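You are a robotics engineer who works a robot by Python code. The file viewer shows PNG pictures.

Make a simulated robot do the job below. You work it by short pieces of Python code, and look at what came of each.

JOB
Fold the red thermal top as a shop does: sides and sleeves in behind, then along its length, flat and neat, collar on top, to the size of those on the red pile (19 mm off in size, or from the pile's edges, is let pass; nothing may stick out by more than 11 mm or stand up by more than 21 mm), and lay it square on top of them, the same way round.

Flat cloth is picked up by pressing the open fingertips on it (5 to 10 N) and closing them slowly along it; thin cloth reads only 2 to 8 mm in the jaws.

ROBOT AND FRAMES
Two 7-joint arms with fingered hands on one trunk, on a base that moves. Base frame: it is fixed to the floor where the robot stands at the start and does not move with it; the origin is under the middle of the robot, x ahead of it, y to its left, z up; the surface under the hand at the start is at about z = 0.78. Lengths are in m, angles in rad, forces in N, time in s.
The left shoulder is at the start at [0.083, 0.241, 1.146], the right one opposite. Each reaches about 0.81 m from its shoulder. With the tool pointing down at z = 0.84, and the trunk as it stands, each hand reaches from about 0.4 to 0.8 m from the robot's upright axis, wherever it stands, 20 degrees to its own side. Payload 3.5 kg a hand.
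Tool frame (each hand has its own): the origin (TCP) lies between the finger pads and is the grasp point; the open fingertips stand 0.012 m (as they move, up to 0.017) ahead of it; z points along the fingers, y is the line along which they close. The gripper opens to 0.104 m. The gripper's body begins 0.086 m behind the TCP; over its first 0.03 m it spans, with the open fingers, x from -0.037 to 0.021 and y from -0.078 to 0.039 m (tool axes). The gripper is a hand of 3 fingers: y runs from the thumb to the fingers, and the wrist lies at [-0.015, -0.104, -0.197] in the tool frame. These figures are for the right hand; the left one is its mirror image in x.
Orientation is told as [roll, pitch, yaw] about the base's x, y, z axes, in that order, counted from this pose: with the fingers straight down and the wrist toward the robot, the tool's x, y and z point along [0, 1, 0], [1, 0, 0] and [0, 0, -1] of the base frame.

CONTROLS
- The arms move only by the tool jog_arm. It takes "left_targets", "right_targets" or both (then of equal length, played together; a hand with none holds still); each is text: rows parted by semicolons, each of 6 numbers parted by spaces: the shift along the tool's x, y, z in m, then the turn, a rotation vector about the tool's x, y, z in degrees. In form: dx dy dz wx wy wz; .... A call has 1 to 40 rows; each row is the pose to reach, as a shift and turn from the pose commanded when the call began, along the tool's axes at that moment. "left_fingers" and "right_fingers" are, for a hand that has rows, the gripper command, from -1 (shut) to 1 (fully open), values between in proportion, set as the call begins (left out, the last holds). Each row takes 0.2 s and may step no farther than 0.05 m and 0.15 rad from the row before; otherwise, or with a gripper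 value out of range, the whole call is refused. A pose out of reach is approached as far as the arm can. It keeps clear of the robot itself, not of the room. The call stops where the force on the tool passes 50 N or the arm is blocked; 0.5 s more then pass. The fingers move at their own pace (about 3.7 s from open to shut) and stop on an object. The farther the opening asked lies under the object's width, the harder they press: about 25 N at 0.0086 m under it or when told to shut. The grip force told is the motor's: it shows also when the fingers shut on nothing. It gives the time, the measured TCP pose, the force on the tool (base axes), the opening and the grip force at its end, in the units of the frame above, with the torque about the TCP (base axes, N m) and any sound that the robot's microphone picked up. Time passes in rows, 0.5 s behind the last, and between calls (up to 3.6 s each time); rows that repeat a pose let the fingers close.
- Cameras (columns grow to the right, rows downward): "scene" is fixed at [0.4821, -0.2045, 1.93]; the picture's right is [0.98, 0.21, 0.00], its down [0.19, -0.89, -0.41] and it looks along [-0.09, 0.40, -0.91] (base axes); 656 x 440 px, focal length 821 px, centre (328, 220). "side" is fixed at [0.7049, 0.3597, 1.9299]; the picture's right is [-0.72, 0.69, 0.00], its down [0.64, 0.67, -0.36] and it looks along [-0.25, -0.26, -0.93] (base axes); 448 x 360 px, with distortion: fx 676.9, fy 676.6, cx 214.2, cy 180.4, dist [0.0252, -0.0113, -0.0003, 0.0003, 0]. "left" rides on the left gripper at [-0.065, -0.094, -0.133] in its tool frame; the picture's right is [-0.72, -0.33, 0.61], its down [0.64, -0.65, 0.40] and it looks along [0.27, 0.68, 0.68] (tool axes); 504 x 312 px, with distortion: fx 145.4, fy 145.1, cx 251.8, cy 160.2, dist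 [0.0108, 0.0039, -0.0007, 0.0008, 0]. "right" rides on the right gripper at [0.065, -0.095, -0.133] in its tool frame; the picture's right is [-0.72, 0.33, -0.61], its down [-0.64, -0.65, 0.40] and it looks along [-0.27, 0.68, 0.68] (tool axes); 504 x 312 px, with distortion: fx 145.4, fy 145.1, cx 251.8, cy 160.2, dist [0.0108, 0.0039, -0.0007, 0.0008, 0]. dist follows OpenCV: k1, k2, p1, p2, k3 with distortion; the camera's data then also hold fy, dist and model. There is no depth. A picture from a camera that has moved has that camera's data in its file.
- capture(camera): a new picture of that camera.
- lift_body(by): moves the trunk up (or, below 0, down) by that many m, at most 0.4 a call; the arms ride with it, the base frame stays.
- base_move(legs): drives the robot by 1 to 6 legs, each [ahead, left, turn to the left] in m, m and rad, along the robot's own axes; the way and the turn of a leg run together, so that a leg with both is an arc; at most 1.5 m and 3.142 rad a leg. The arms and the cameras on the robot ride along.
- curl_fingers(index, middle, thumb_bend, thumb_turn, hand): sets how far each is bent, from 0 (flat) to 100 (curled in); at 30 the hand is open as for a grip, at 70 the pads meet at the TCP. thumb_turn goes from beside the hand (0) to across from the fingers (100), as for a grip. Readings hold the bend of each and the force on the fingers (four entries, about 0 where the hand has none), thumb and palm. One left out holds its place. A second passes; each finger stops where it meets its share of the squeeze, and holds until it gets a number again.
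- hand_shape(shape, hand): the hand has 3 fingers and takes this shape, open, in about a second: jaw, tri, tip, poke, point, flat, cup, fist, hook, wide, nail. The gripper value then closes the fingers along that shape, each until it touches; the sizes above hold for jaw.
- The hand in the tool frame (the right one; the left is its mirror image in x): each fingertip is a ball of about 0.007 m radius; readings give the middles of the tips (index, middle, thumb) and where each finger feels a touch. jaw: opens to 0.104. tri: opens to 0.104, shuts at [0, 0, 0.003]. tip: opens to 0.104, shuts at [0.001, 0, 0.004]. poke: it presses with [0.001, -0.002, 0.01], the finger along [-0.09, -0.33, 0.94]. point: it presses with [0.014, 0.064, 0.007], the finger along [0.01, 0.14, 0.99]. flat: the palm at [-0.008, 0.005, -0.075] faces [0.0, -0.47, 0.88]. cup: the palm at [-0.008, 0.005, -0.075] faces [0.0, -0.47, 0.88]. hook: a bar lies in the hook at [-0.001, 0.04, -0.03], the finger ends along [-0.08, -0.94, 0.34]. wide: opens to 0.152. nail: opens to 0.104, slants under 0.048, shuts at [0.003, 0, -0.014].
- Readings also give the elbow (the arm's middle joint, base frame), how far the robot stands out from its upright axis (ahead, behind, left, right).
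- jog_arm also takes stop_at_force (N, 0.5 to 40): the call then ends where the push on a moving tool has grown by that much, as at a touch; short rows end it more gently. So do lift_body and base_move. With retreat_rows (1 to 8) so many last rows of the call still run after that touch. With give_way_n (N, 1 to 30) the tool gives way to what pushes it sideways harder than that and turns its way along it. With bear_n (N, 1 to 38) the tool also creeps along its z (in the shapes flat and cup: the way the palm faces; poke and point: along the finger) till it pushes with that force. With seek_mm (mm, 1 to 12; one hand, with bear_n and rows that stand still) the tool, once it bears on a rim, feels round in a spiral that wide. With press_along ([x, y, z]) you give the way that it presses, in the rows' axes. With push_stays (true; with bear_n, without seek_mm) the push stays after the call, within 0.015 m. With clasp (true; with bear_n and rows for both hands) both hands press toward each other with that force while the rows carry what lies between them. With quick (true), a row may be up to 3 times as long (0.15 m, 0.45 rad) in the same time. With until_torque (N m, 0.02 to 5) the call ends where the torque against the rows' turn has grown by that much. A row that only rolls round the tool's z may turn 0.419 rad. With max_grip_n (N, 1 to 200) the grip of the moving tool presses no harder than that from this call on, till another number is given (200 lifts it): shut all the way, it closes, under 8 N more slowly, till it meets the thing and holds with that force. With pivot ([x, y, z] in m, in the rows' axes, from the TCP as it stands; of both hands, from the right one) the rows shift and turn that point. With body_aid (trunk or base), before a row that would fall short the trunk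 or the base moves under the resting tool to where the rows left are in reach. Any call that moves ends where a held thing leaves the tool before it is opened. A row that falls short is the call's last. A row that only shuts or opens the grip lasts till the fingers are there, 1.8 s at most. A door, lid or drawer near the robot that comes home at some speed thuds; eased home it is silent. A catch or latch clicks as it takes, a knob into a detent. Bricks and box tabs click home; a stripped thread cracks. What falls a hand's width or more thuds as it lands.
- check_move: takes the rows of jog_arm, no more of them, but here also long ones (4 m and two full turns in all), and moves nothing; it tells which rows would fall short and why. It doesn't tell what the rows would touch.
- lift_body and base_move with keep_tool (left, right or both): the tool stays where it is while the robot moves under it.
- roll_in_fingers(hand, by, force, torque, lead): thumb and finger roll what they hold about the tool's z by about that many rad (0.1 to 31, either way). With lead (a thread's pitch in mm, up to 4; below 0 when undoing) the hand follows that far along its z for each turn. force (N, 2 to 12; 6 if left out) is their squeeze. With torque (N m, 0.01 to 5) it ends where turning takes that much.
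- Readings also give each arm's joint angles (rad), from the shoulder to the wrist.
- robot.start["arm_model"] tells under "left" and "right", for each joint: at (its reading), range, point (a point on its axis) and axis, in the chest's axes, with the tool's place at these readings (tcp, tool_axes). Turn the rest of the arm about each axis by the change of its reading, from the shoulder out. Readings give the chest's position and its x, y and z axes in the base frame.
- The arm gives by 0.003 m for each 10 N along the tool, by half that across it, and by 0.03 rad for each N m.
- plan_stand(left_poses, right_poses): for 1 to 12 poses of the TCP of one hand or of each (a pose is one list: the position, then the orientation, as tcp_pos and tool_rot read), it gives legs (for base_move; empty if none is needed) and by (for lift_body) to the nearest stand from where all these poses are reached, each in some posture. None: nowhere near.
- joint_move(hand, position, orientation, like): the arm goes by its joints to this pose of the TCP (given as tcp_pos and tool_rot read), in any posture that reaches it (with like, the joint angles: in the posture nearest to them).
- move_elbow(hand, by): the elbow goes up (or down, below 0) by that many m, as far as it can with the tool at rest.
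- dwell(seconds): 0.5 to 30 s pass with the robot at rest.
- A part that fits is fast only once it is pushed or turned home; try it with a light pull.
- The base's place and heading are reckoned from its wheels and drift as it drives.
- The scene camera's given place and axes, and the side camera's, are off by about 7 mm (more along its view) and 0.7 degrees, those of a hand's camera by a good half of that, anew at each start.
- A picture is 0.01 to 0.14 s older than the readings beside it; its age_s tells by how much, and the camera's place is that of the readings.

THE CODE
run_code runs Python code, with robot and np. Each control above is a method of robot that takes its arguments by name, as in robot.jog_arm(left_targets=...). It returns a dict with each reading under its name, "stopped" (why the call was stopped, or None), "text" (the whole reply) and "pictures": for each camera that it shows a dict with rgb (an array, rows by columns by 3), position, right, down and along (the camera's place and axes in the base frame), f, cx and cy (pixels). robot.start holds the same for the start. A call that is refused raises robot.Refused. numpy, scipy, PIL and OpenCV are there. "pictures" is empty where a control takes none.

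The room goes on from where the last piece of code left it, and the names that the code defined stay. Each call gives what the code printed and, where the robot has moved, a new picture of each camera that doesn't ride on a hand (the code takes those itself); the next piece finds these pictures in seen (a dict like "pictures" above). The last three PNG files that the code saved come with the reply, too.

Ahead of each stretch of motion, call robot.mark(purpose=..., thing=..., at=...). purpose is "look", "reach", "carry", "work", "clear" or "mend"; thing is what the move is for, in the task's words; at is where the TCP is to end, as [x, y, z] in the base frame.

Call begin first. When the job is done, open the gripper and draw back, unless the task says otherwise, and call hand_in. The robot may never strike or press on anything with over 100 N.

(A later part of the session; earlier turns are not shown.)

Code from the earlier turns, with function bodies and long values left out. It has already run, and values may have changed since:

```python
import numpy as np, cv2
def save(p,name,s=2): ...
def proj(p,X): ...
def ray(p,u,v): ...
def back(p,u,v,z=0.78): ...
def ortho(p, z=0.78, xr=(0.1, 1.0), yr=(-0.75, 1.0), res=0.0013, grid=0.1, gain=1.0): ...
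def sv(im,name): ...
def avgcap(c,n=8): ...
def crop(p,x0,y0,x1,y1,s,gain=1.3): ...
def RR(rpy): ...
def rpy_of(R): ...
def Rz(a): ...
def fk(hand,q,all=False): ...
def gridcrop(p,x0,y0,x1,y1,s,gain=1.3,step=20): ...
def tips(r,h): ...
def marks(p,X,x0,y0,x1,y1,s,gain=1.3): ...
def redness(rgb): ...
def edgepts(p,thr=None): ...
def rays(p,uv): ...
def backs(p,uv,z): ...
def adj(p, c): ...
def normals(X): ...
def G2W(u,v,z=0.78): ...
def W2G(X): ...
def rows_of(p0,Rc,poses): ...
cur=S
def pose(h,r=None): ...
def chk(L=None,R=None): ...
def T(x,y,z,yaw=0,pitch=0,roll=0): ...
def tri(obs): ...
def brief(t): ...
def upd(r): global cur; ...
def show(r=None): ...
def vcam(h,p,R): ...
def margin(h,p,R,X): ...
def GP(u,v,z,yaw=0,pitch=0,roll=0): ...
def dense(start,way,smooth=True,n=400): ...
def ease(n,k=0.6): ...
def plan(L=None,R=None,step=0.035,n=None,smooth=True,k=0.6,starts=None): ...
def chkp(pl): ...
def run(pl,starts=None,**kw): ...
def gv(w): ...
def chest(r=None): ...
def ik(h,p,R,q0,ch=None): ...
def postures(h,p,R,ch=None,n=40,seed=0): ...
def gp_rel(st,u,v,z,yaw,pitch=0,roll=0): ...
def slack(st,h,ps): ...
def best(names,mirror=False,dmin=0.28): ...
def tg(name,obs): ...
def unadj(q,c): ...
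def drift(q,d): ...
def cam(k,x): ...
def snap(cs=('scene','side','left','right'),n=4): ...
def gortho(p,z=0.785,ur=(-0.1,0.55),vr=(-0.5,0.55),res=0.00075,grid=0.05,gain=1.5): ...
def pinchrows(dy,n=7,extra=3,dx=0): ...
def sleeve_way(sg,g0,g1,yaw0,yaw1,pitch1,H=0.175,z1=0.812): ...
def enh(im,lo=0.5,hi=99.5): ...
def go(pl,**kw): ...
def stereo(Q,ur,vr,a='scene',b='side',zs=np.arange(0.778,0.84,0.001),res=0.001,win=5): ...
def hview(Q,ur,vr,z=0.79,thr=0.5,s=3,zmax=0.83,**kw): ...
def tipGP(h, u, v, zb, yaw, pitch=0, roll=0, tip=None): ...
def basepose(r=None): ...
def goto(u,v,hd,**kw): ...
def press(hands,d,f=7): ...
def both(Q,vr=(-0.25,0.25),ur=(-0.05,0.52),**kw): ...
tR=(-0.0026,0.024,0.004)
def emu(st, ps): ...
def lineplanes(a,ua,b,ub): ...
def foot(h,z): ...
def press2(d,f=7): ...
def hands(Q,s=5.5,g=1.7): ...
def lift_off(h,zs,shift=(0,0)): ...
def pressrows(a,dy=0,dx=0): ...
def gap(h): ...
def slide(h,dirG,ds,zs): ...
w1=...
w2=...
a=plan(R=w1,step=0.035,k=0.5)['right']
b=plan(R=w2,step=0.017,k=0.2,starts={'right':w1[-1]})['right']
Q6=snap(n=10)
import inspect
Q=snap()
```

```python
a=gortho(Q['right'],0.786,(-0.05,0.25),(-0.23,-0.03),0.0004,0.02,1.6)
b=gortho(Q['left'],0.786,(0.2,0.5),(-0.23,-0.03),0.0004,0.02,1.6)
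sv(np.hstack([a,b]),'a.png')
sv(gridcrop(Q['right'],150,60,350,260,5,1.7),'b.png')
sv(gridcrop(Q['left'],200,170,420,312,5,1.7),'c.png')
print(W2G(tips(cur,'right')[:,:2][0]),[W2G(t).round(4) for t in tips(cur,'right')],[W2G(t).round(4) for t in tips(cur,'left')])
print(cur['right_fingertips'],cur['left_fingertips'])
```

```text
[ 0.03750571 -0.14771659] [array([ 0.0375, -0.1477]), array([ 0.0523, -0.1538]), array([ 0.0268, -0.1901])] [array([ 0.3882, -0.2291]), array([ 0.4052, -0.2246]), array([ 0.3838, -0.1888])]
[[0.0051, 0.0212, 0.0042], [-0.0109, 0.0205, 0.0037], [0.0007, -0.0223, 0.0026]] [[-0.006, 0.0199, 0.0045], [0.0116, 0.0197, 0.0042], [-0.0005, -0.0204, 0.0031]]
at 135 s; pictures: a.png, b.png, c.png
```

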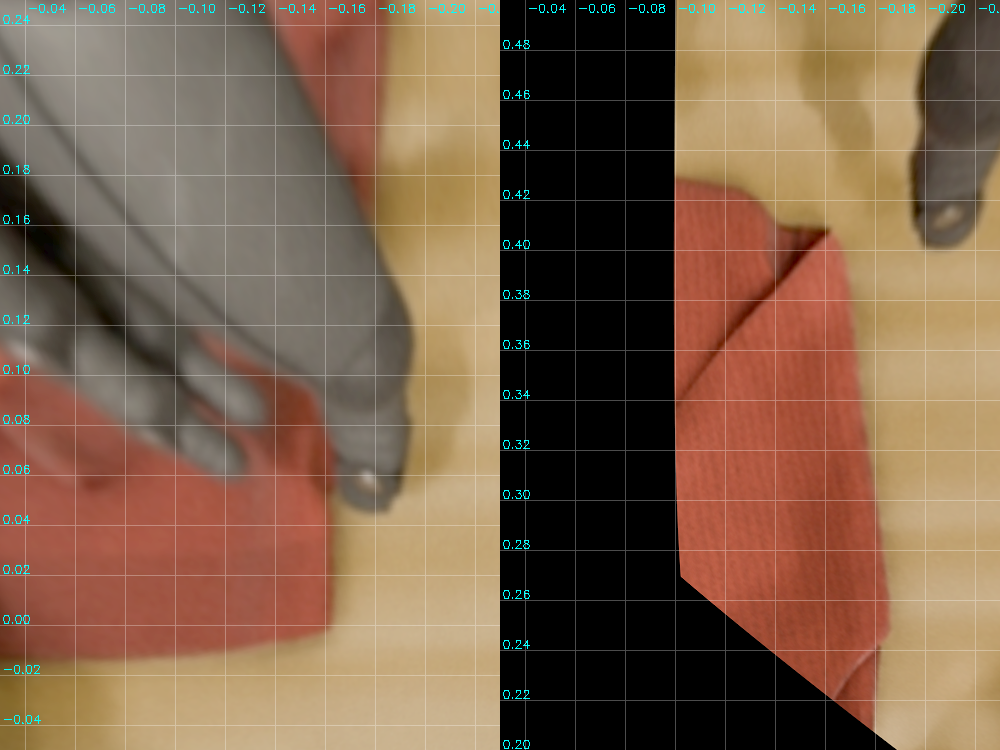

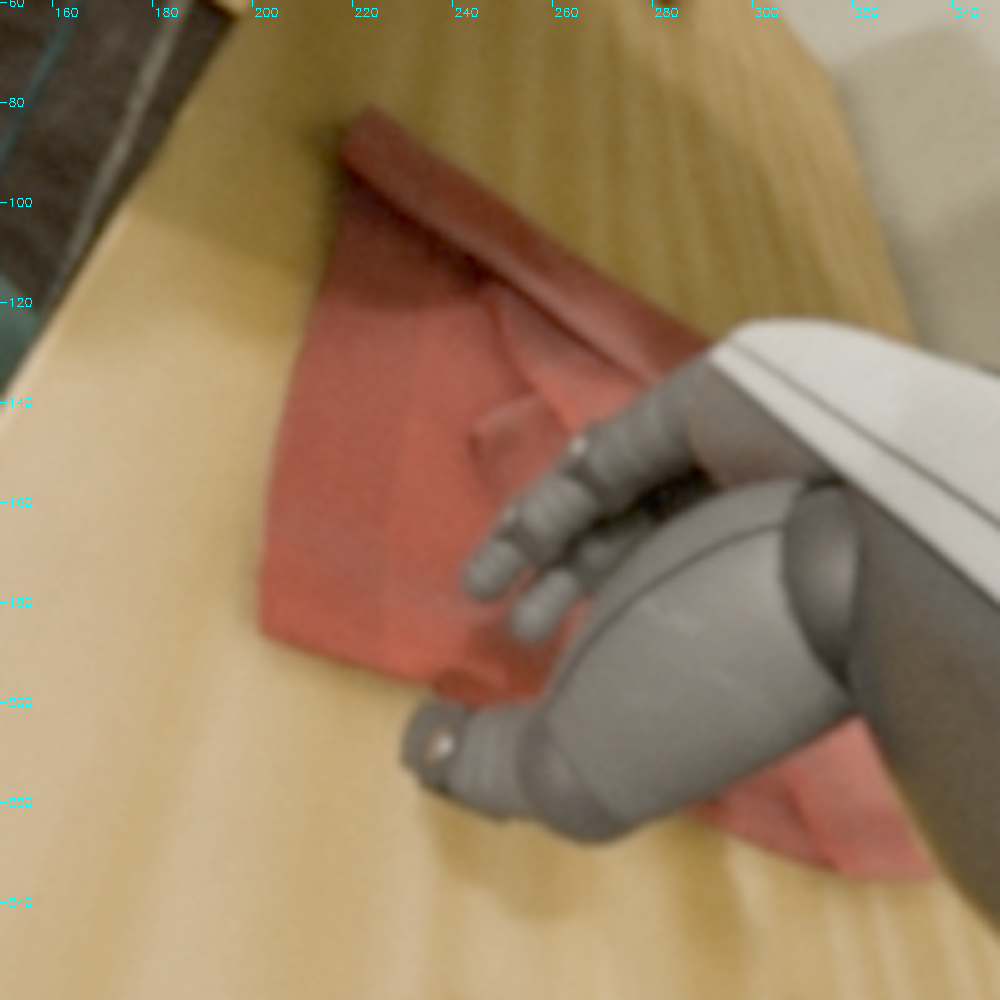

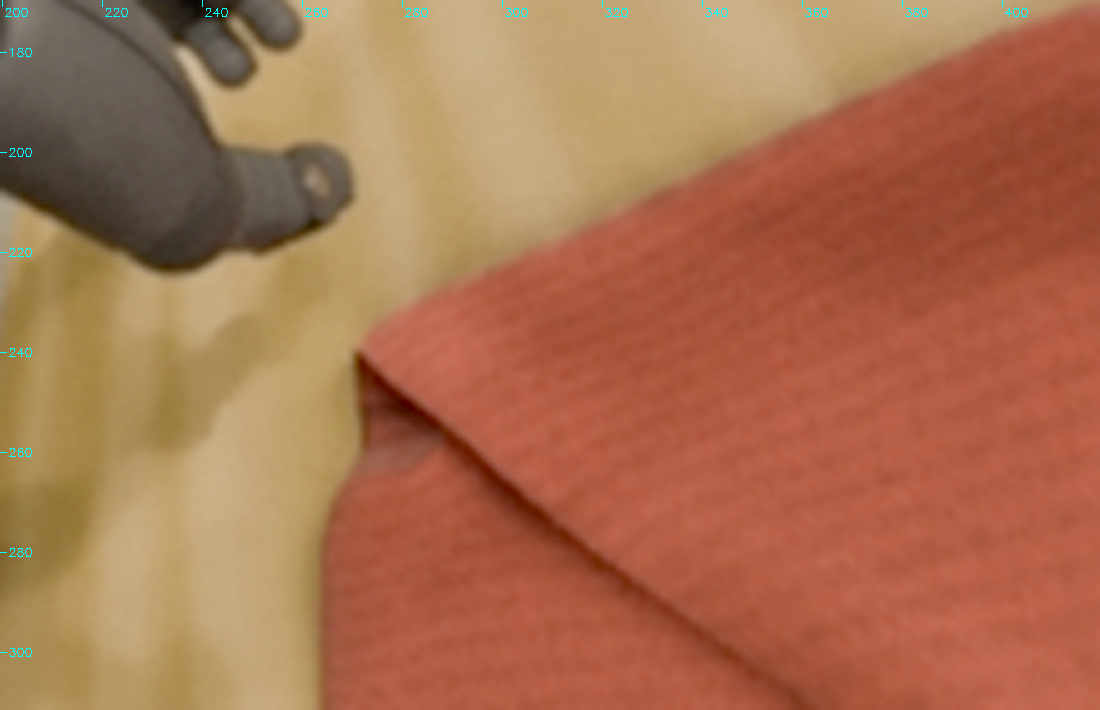

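```python
tLf=np.mean(cur['left_fingertips'][:2],0); tRt=np.array(cur['right_fingertips'][2])
PL=tipGP('left',0.379,-0.1775,0.785,-78,8,tip=tLf)
PR=tipGP('right',0.018,-0.1705,0.785,78,-5,tip=tRt)
print(W2G(PL[0]),PL[0][2],W2G(PR[0]),PR[0][2])
for h,P in(('left',PL),('right',PR)):
    X=P[0]+np.array(cur[h+'_fingertips'])@P[1].T
    print(h,[(W2G(x).round(4),round(x[2]-0.007,4)) for x in X])
up=lambda P,z:(P[0]+[0,0,z],P[1])
pl=plan(L=[up(PL,0.02),PL],R=[up(PR,0.02),PR],step=0.014)
print(len(pl['left']),chkp(pl))
```

```text
[ 0.37231047 -0.15949549] 0.7990632934980352 [ 0.02325638 -0.1491375 ] 0.7965336792783113
left [(array([ 0.3704, -0.1794]), np.float64(0.7848)), (array([ 0.3876, -0.1756]), np.float64(0.7852)), (array([ 0.3675, -0.1394]), np.float64(0.7918))]
right [(array([ 0.0227, -0.1271]), np.float64(0.7872)), (array([ 0.0382, -0.1311]), np.float64(0.7876)), (array([ 0.018 , -0.1705]), np.float64(0.785))]
7 every row is in reach
at 135 s; pictures: scene, side
```

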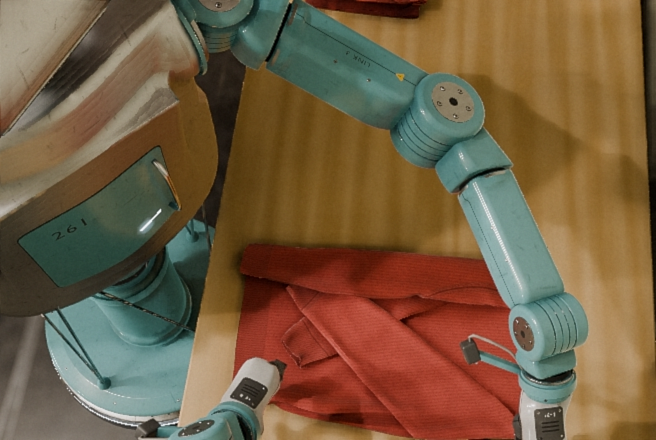

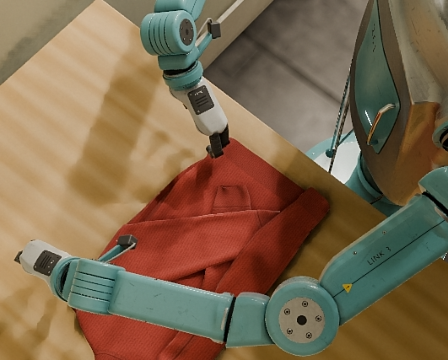

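```python
PR=tipGP('right',0.017,-0.170,0.785,78,-5,tip=tRt+[0,0.0015,0])
pl=plan(L=[up(PL,0.02),PL],R=[up(PR,0.02),PR],step=0.012)
robot.mark(purpose='reach',thing='right side edge of the red thermal top',at=[float(x) for x in PR[0]])
r=go(pl,right_fingers=gv(0.025))
Q=snap(('left','right'))
sv(hands(Q),'a.png')
for h in('left','right'): print(h,[(W2G(x).round(4),round(x[2]-0.007,4)) for x in tips(cur,h)])
```

```text
t 137.0 stopped None base [0.0071, 0.2345, -0.674] chest [0.0581, 0.1977, 1.1509]
  left [0.6801 0.0283 0.7995] G [ 0.3722 -0.1592] rot [ -0.2   8.  -72.8] F [0.1, 0.1, 0.3] w 0.0282 gf 6.3 ff [0.1, 0.0, 0.0, 0.1, 0.0, 0.1]
  right [0.33   0.0053 0.7956] G [ 0.0214 -0.1503] rot [ 0.3 -4.9 83.2] F [0.0, -0.4, -0.9] w 0.0251 gf 0.1 ff [0.0, 0.0, 0.1, 0.1, 0.0, 0.1]
left [(array([ 0.3702, -0.1791]), np.float64(0.7853)), (array([ 0.3874, -0.1753]), np.float64(0.7856)), (array([ 0.3674, -0.1391]), np.float64(0.7923))]
right [(array([ 0.0198, -0.1286]), np.float64(0.7865)), (array([ 0.0363, -0.1335]), np.float64(0.7865)), (array([ 0.0172, -0.1707]), np.float64(0.7836))]
at 137 s; pictures: scene, side, a.png
```

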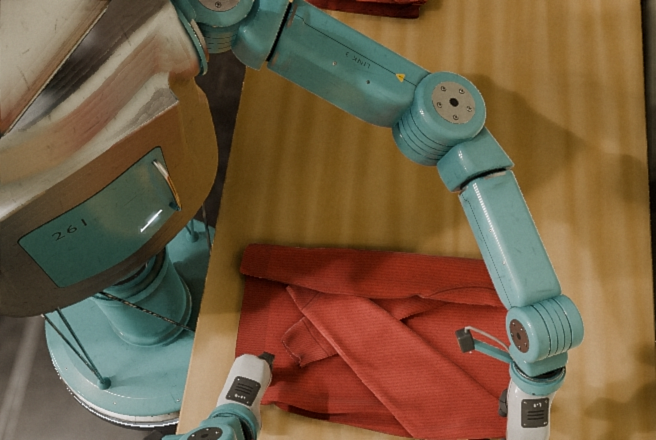

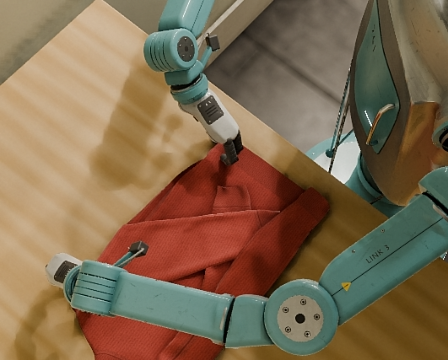

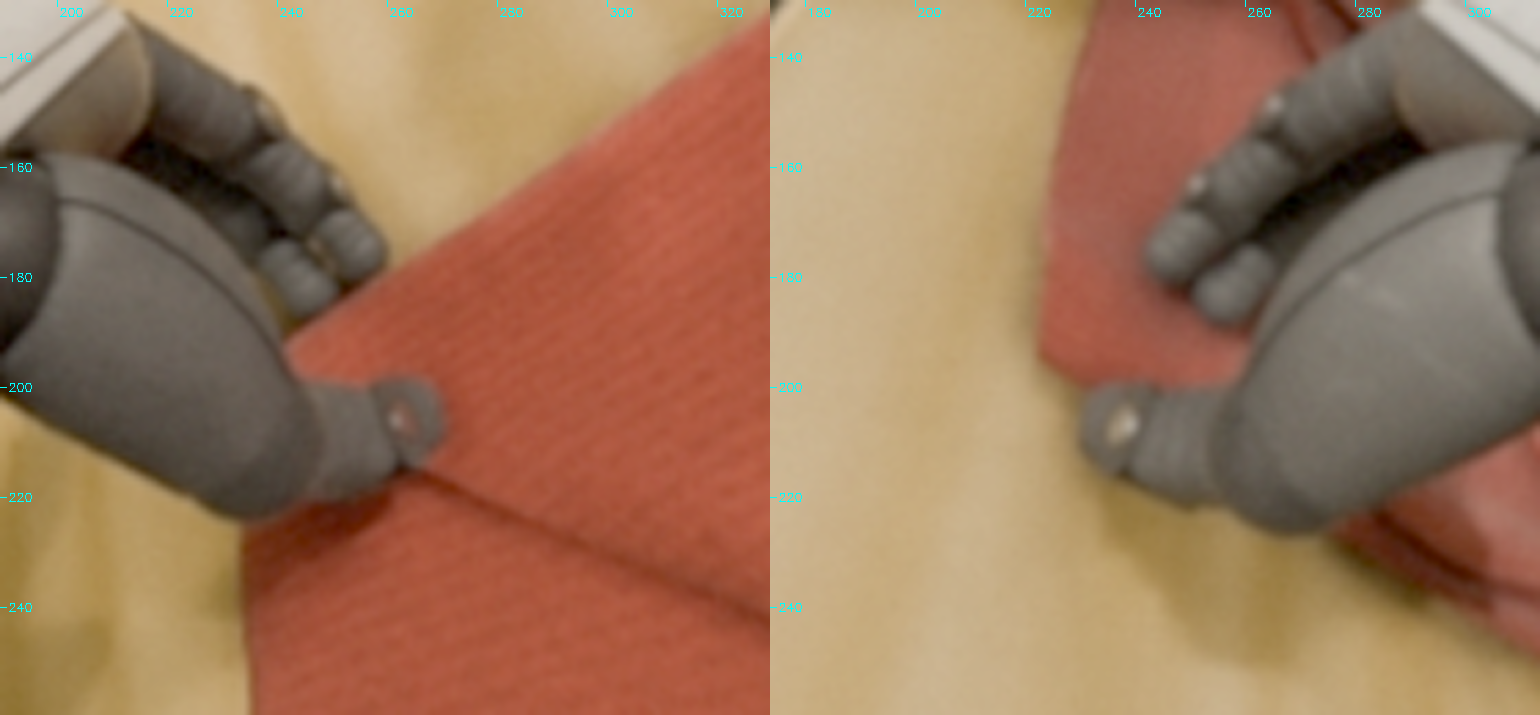

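```python
robot.mark(purpose='reach',thing='right side edge of the red thermal top',at=[float(x) for x in pose('right')[0]-[0,0,0.005]])
r=upd(robot.jog_arm(left_targets=pressrows(0.006,dy=0.0005),right_targets=pressrows(0.005),bear_n=8)); show()
Q=snap(('left','right'))
sv(hands(Q),'a.png')
for h in('left','right'): print(h,[(W2G(x).round(4),round(x[2]-0.007,4)) for x in tips(cur,h)])
```

```text
t 138.5 stopped None base [0.0071, 0.2346, -0.674] chest [0.057, 0.198, 1.1509]
  left [0.6801 0.0274 0.7925] G [ 0.3721 -0.1601] rot [ -0.2   7.4 -72.7] F [1.1, -1.0, 8.5] w 0.0211 gf 0.6 ff [4.5, 3.3, 0.1, 0.0, 0.2, 0.1]
  right [0.3307 0.0049 0.7935] G [ 0.0221 -0.1507] rot [ 0.1 -4.6 83.2] F [-1.5, -1.5, 8.2] w 0.026 gf 0.0 ff [0.0, 0.0, 0.0, 0.0, 8.3, 0.0]
left_mean force [0.79, -0.89, 9.92]
right_mean force [-1.0, -1.87, 9.09]
left [(array([ 0.369 , -0.1742]), np.float64(0.7803)), (array([ 0.3866, -0.174 ]), np.float64(0.7802)), (array([ 0.3669, -0.1438]), np.float64(0.7857))]
right [(array([ 0.0205, -0.1291]), np.float64(0.7843)), (array([ 0.037 , -0.1339]), np.float64(0.7843)), (array([ 0.017, -0.171]), np.float64(0.782))]
at 139 s; pictures: scene, side, a.png
```

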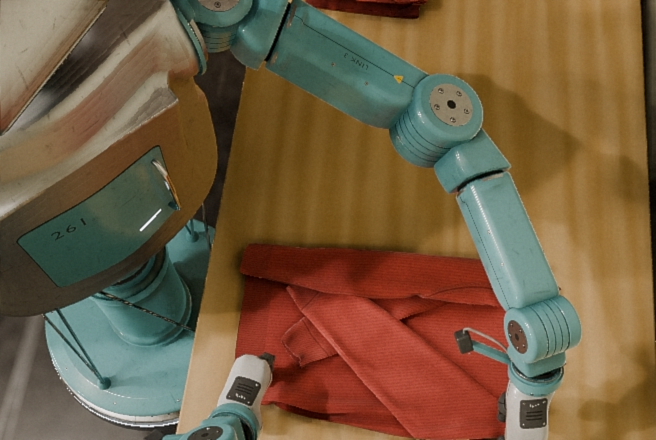

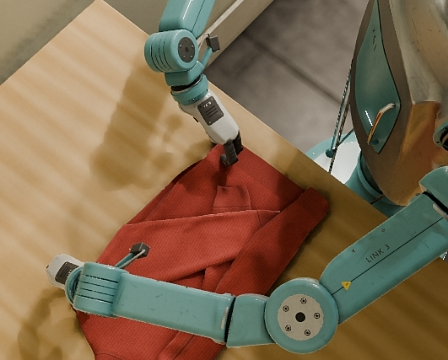

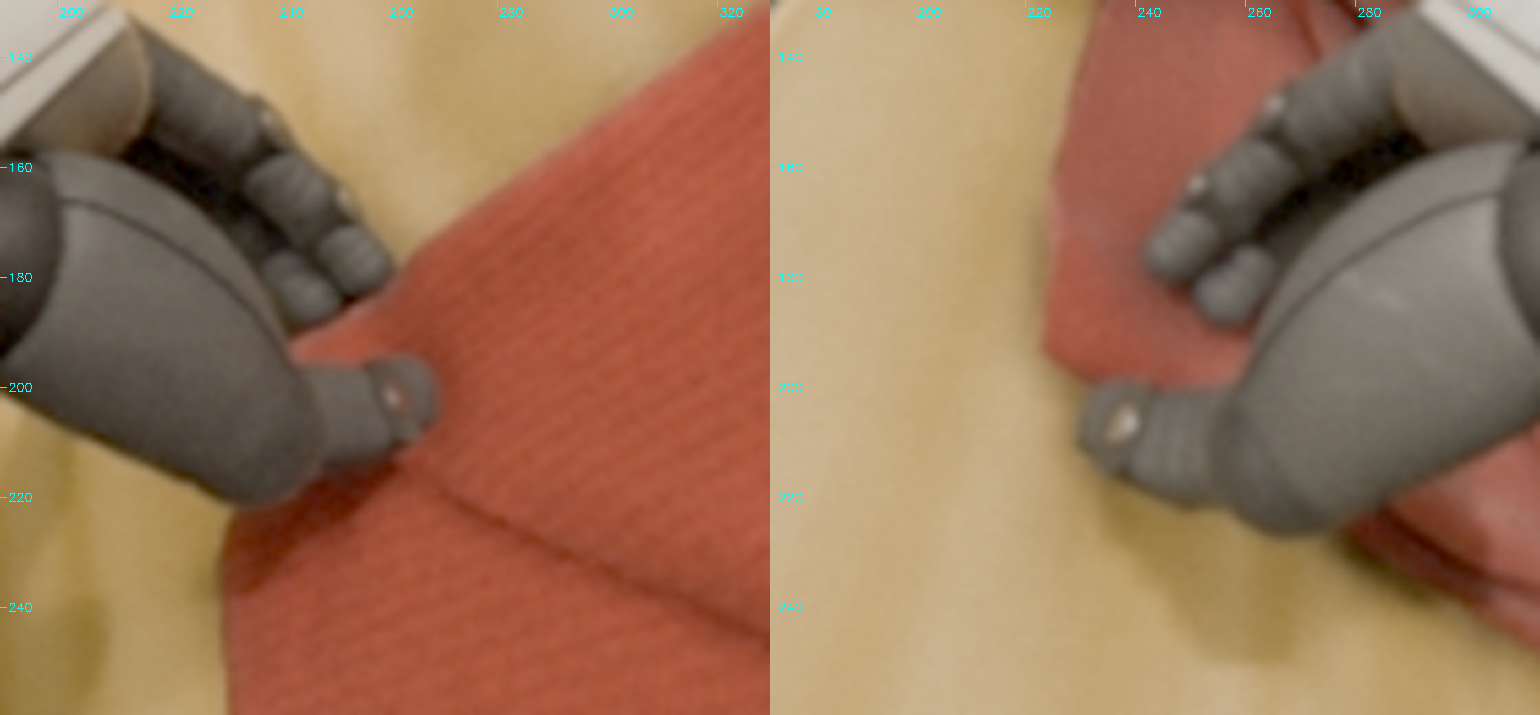

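```python
nR=5
rowsR='; '.join(f'0 {0.0115*min(1,(i+1)/nR):.4f} {0.0011*min(1,(i+1)/1.5):.4f} {2.5*min(1,(i+1)/1.5):.2f} 0 0' for i in range(9))
rowsL='; '.join(f'0 {-0.008*min(1,(i+1)/4):.4f} {0.0005*min(1,(i+1)/4):.4f} 0 0 0' for i in range(9))
r=upd(robot.jog_arm(left_targets=rowsL,right_targets=rowsR,left_fingers=-1,right_fingers=-1,bear_n=8)); show()
Q=snap(('left','right'))
sv(hands(Q),'a.png')
for h in('left','right'): print(h,gap(h),[(W2G(x).round(4),round(x[2]-0.007,4)) for x in tips(cur,h)])
```

```text
t 140.8 stopped None base [0.0071, 0.2346, -0.674] chest [0.0573, 0.198, 1.151]
  left [0.6778 0.0355 0.7912] G [ 0.3705 -0.1518] rot [ -0.2   7.6 -72.7] F [-1.5, -0.6, 7.4] w 0.0037 gf 25.2 ff [1.0, 0.0, 0.0, 0.0, 0.1, 0.1]
  right [0.3328 0.0177 0.7932] G [ 0.0253 -0.1382] rot [ 0.  -2.8 83. ] F [3.1, -1.2, 6.1] w 0.0 gf 25.0 ff [0.1, 0.1, 0.0, 0.1, 0.8, 0.0]
left_mean force [1.05, -0.86, 8.05]
right_mean force [1.36, -1.07, 7.45]
left [0.0136 0.016 ] [(array([ 0.3615, -0.159 ]), np.float64(0.7815)), (array([ 0.3826, -0.1564]), np.float64(0.781)), (array([ 0.3692, -0.148 ]), np.float64(0.7839))]
right [0.0144 0.0145] [(array([ 0.0198, -0.1342]), np.float64(0.7824)), (array([ 0.0334, -0.1381]), np.float64(0.7833)), (array([ 0.0232, -0.1482]), np.float64(0.782))]
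at 141 s; pictures: scene, side, a.png
```

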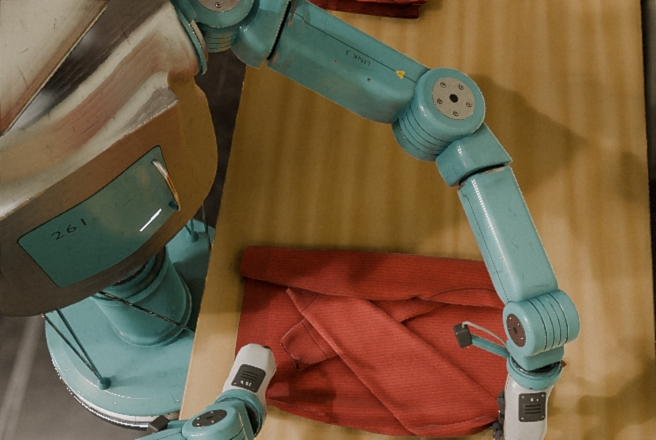

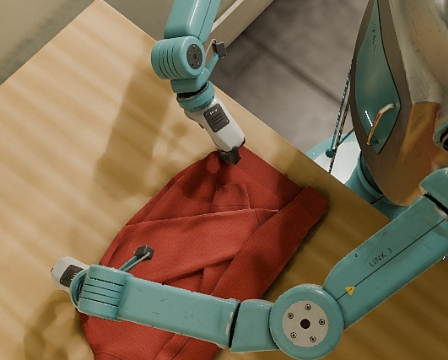

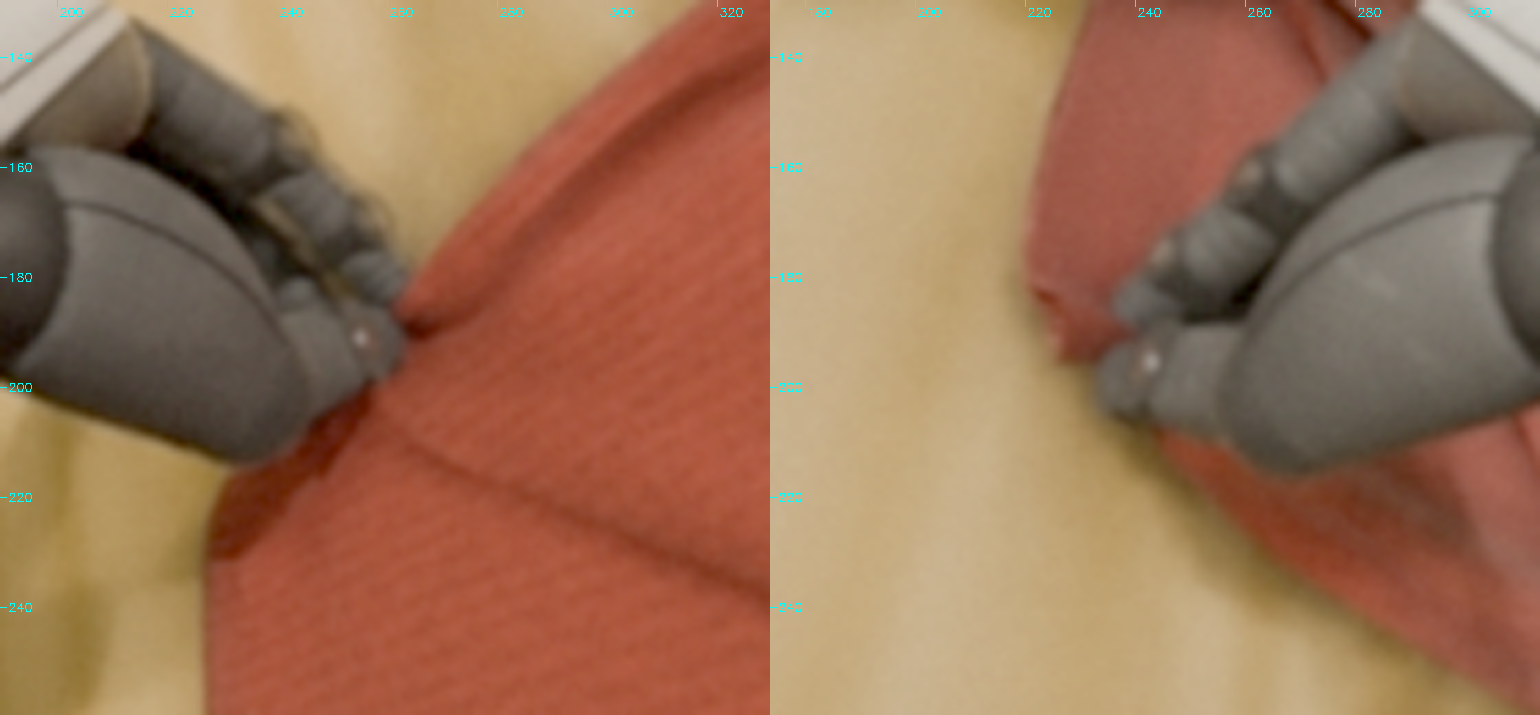

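```python
L=[GP(0.372,-0.149,0.806,-80,4),GP(0.376,-0.128,0.827,-85,-6),GP(0.379,-0.095,0.838,-90,-16)]
R=[GP(0.0245,-0.137,0.804,80,0),GP(0.0225,-0.122,0.820,85,7),GP(0.021,-0.097,0.828,90,15)]
pl=plan(L=L,R=R,step=0.009)
robot.mark(purpose='work',thing='right side of the red thermal top',at=[float(x) for x in R[-1][0]])
print(len(pl['left']))
r=go(pl)
Q=snap()
sv(hands(Q),'a.png')
sv(both(Q,vr=(-0.23,0.13),ur=(-0.06,0.48),z=0.795,res=0.0006),'b.png')
for h in('left','right'): print(h,gap(h))
```

```text
16
t 144.8 stopped None base [0.0071, 0.2346, -0.674] chest [0.0582, 0.1976, 1.1509]
  left [0.6814 0.0946 0.8335] G [ 0.3795 -0.0933] rot [  0.1 -15.6 -84.8] F [-0.4, -0.5, 0.3] w 0.0009 gf 24.9 ff [0.1, 0.0, 0.1, 0.0, 0.1, 0.0]
  right [0.324  0.0581 0.8238] G [ 0.0203 -0.0971] rot [ 0.3 15.1 95.4] F [1.1, -0.9, -0.2] w 0.0 gf 25.3 ff [0.0, 0.0, 0.0, 0.0, 0.1, 0.0]
left [0.0124 0.0142]
right [0.0144 0.0145]
at 145 s; pictures: scene, side, a.png, b.png
```

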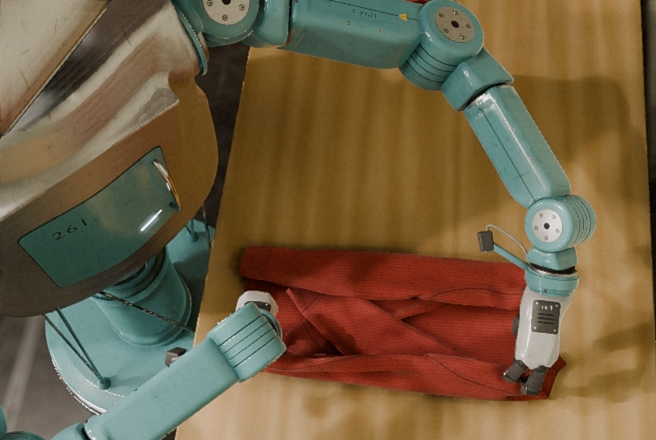

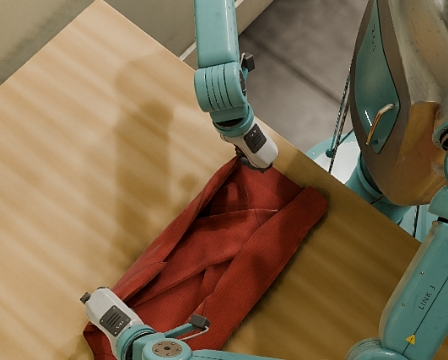

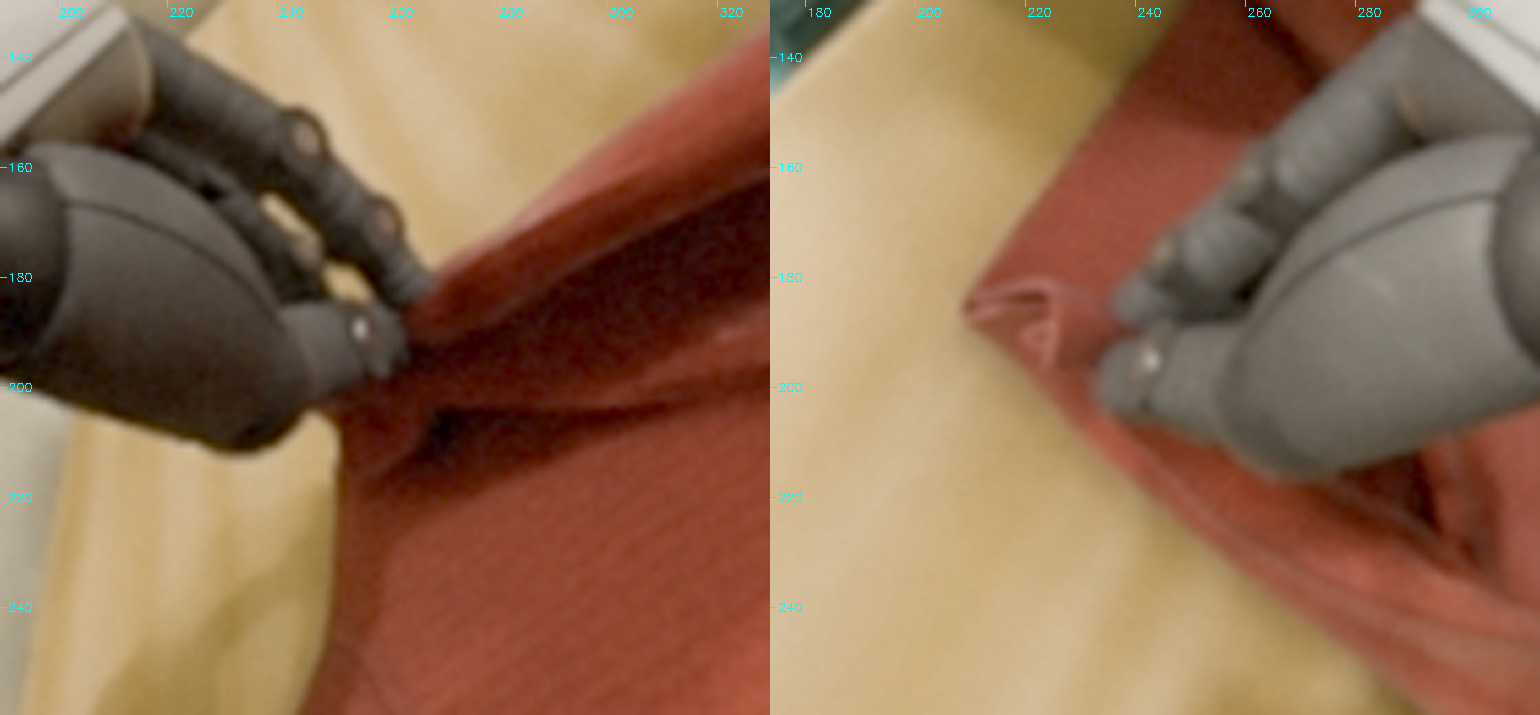

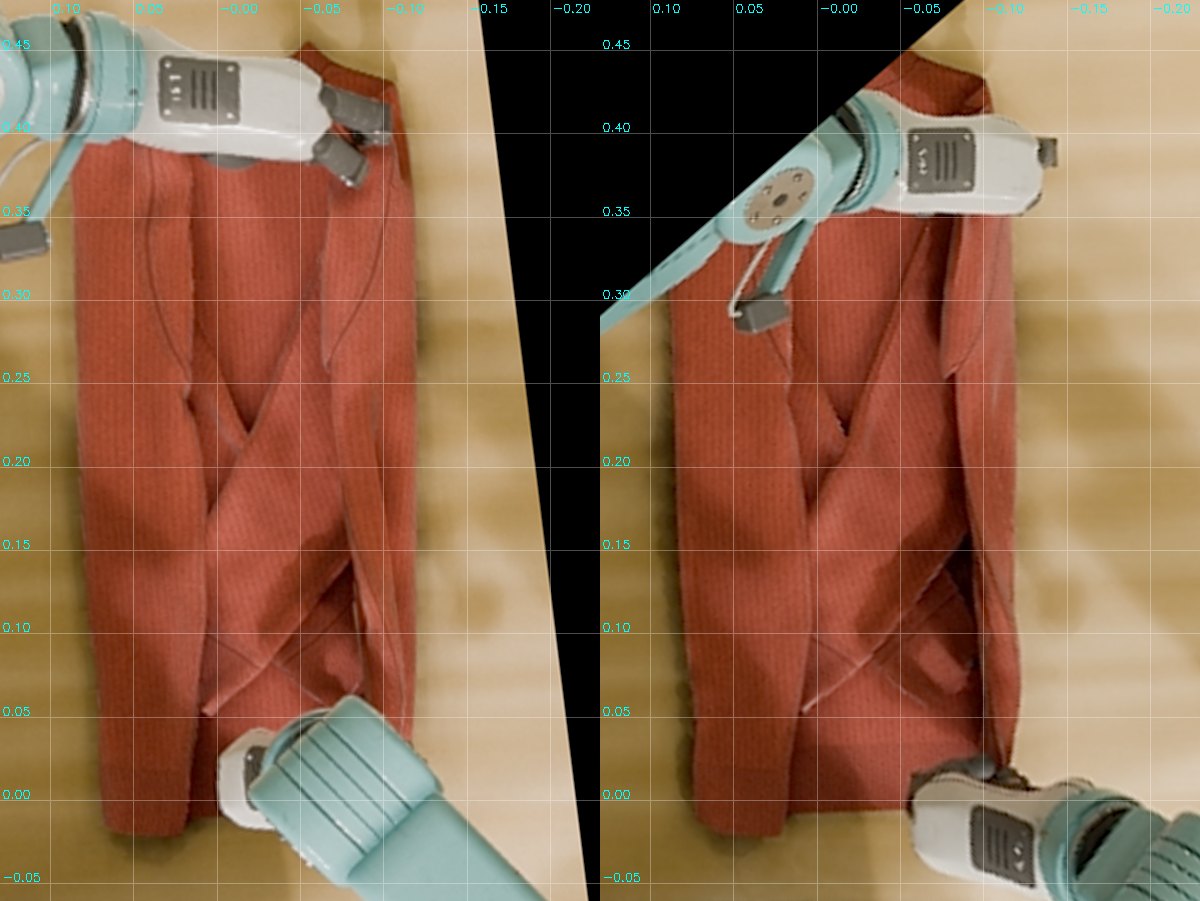

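```python
sv(gridcrop(Q['right'],190,130,400,312,5,1.9),'a.png')
sv(gridcrop(Q['left'],210,60,470,260,4.5,1.9),'b.png')
sv(hview(Q,(-0.02,0.40),(-0.14,0.02),s=3,zmax=0.84),'c.png')
```

```text
at 145 s; pictures: a.png, b.png, c.png
```

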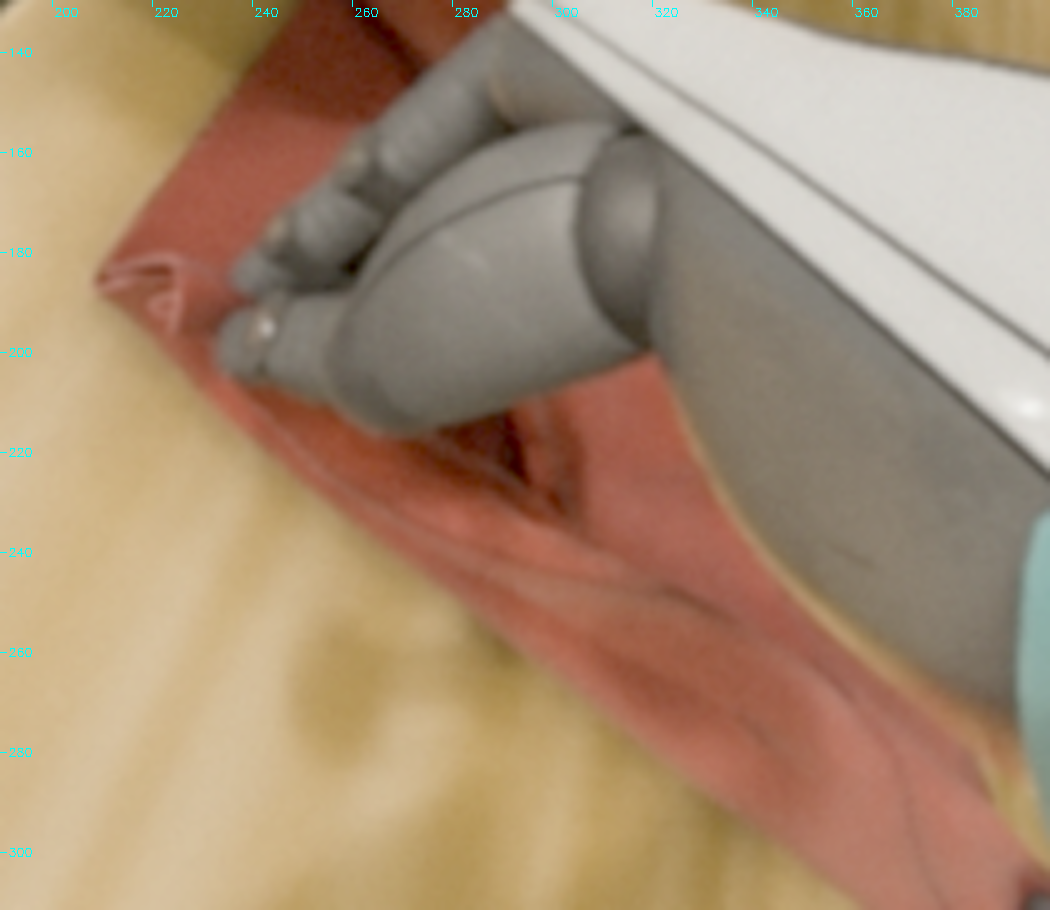

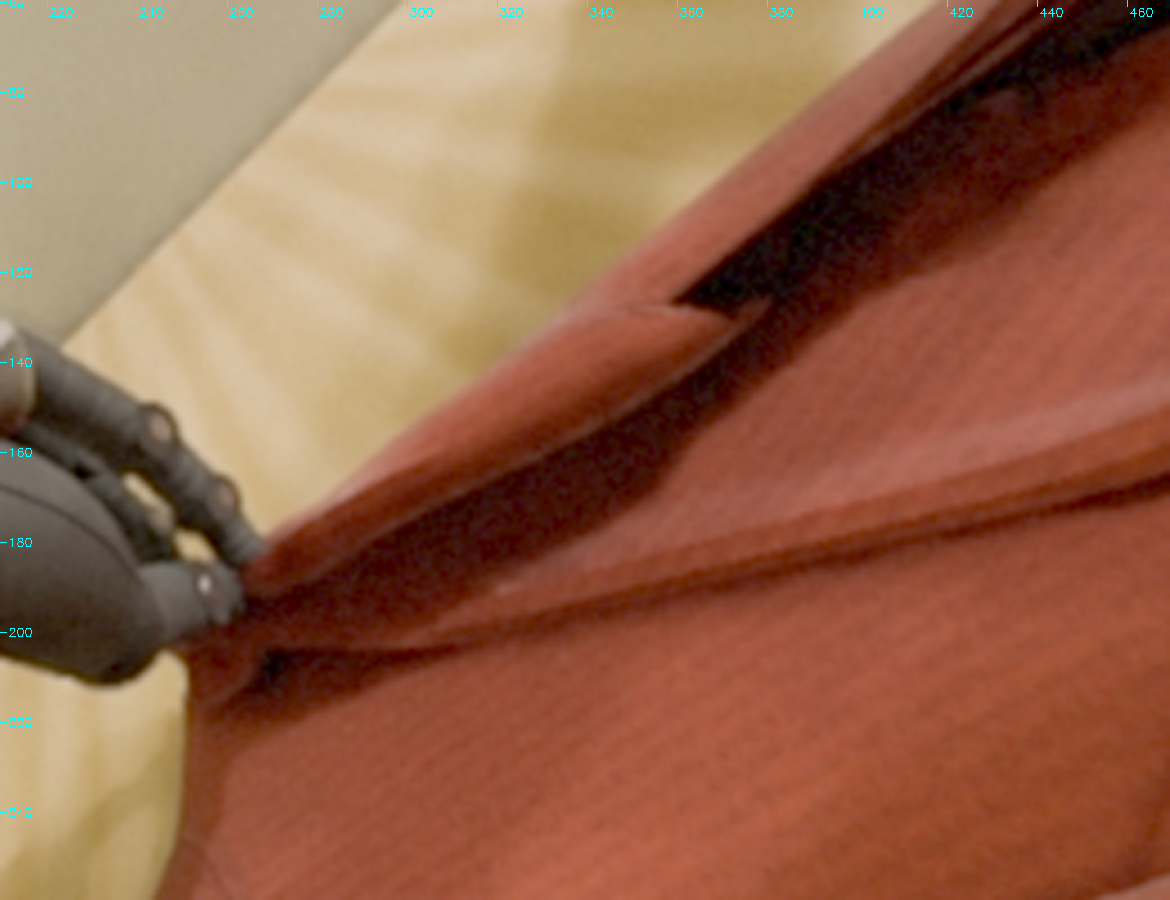

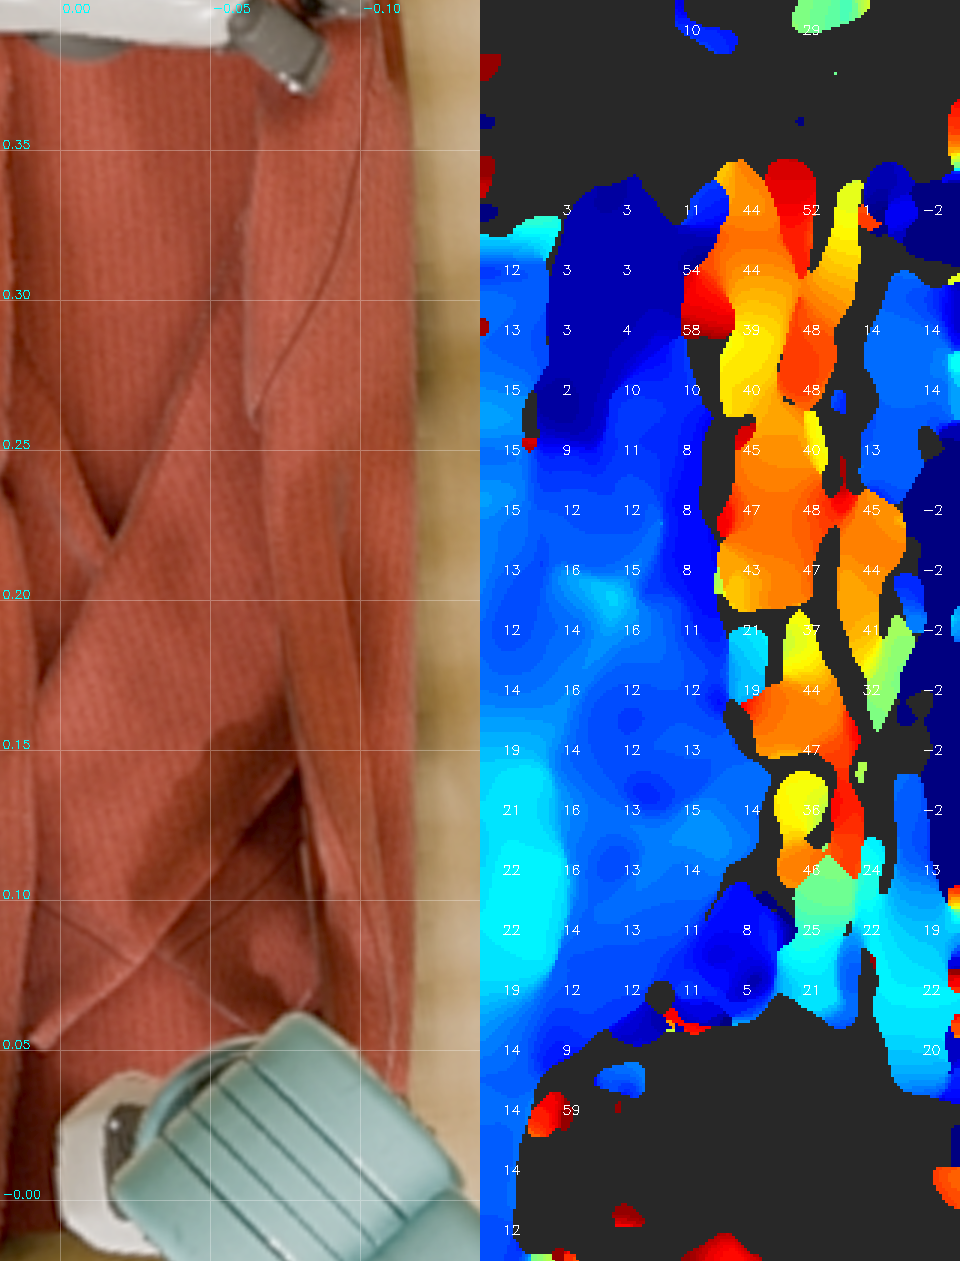

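```python
L=[GP(0.379,-0.062,0.829,-100,-24),GP(0.377,-0.038,0.809,-108,-30)]
R=[GP(0.0215,-0.075,0.820,102,22),GP(0.0225,-0.059,0.804,112,28)]
pl=plan(L=L,R=R,step=0.009)
robot.mark(purpose='work',thing='right side of the red thermal top',at=[float(x) for x in R[-1][0]])
print(len(pl['left']))
r=go(pl)
Q=snap()
sv(hands(Q),'a.png')
sv(both(Q,vr=(-0.2,0.13),ur=(-0.06,0.48),z=0.788,res=0.0006),'b.png')
sv(hview(Q,(-0.02,0.40),(-0.14,0.1),s=3,zmax=0.83),'c.png')
for h in('left','right'): print(h,gap(h))
```

```text
15
t 148.5 stopped None base [0.0071, 0.2345, -0.674] chest [0.058, 0.1978, 1.151]
  left [0.6733 0.1488 0.8093] G [ 0.3764 -0.0386] rot [   0.  -30. -103.] F [-0.2, -1.1, 0.0] w 0.0009 gf 24.7 ff [0.0, 0.0, 0.0, 0.1, 0.0, 0.0]
  right [0.3223 0.0967 0.8042] G [ 0.0221 -0.0585] rot [  0.   28.1 117.4] F [-0.5, -0.3, 2.1] w 0.0 gf 25.3 ff [0.0, 0.0, 0.0, 0.0, 0.0, 0.0]
left [0.0124 0.0142]
right [0.0144 0.0145]
at 149 s; pictures: scene, side, a.png, b.png, c.png
```

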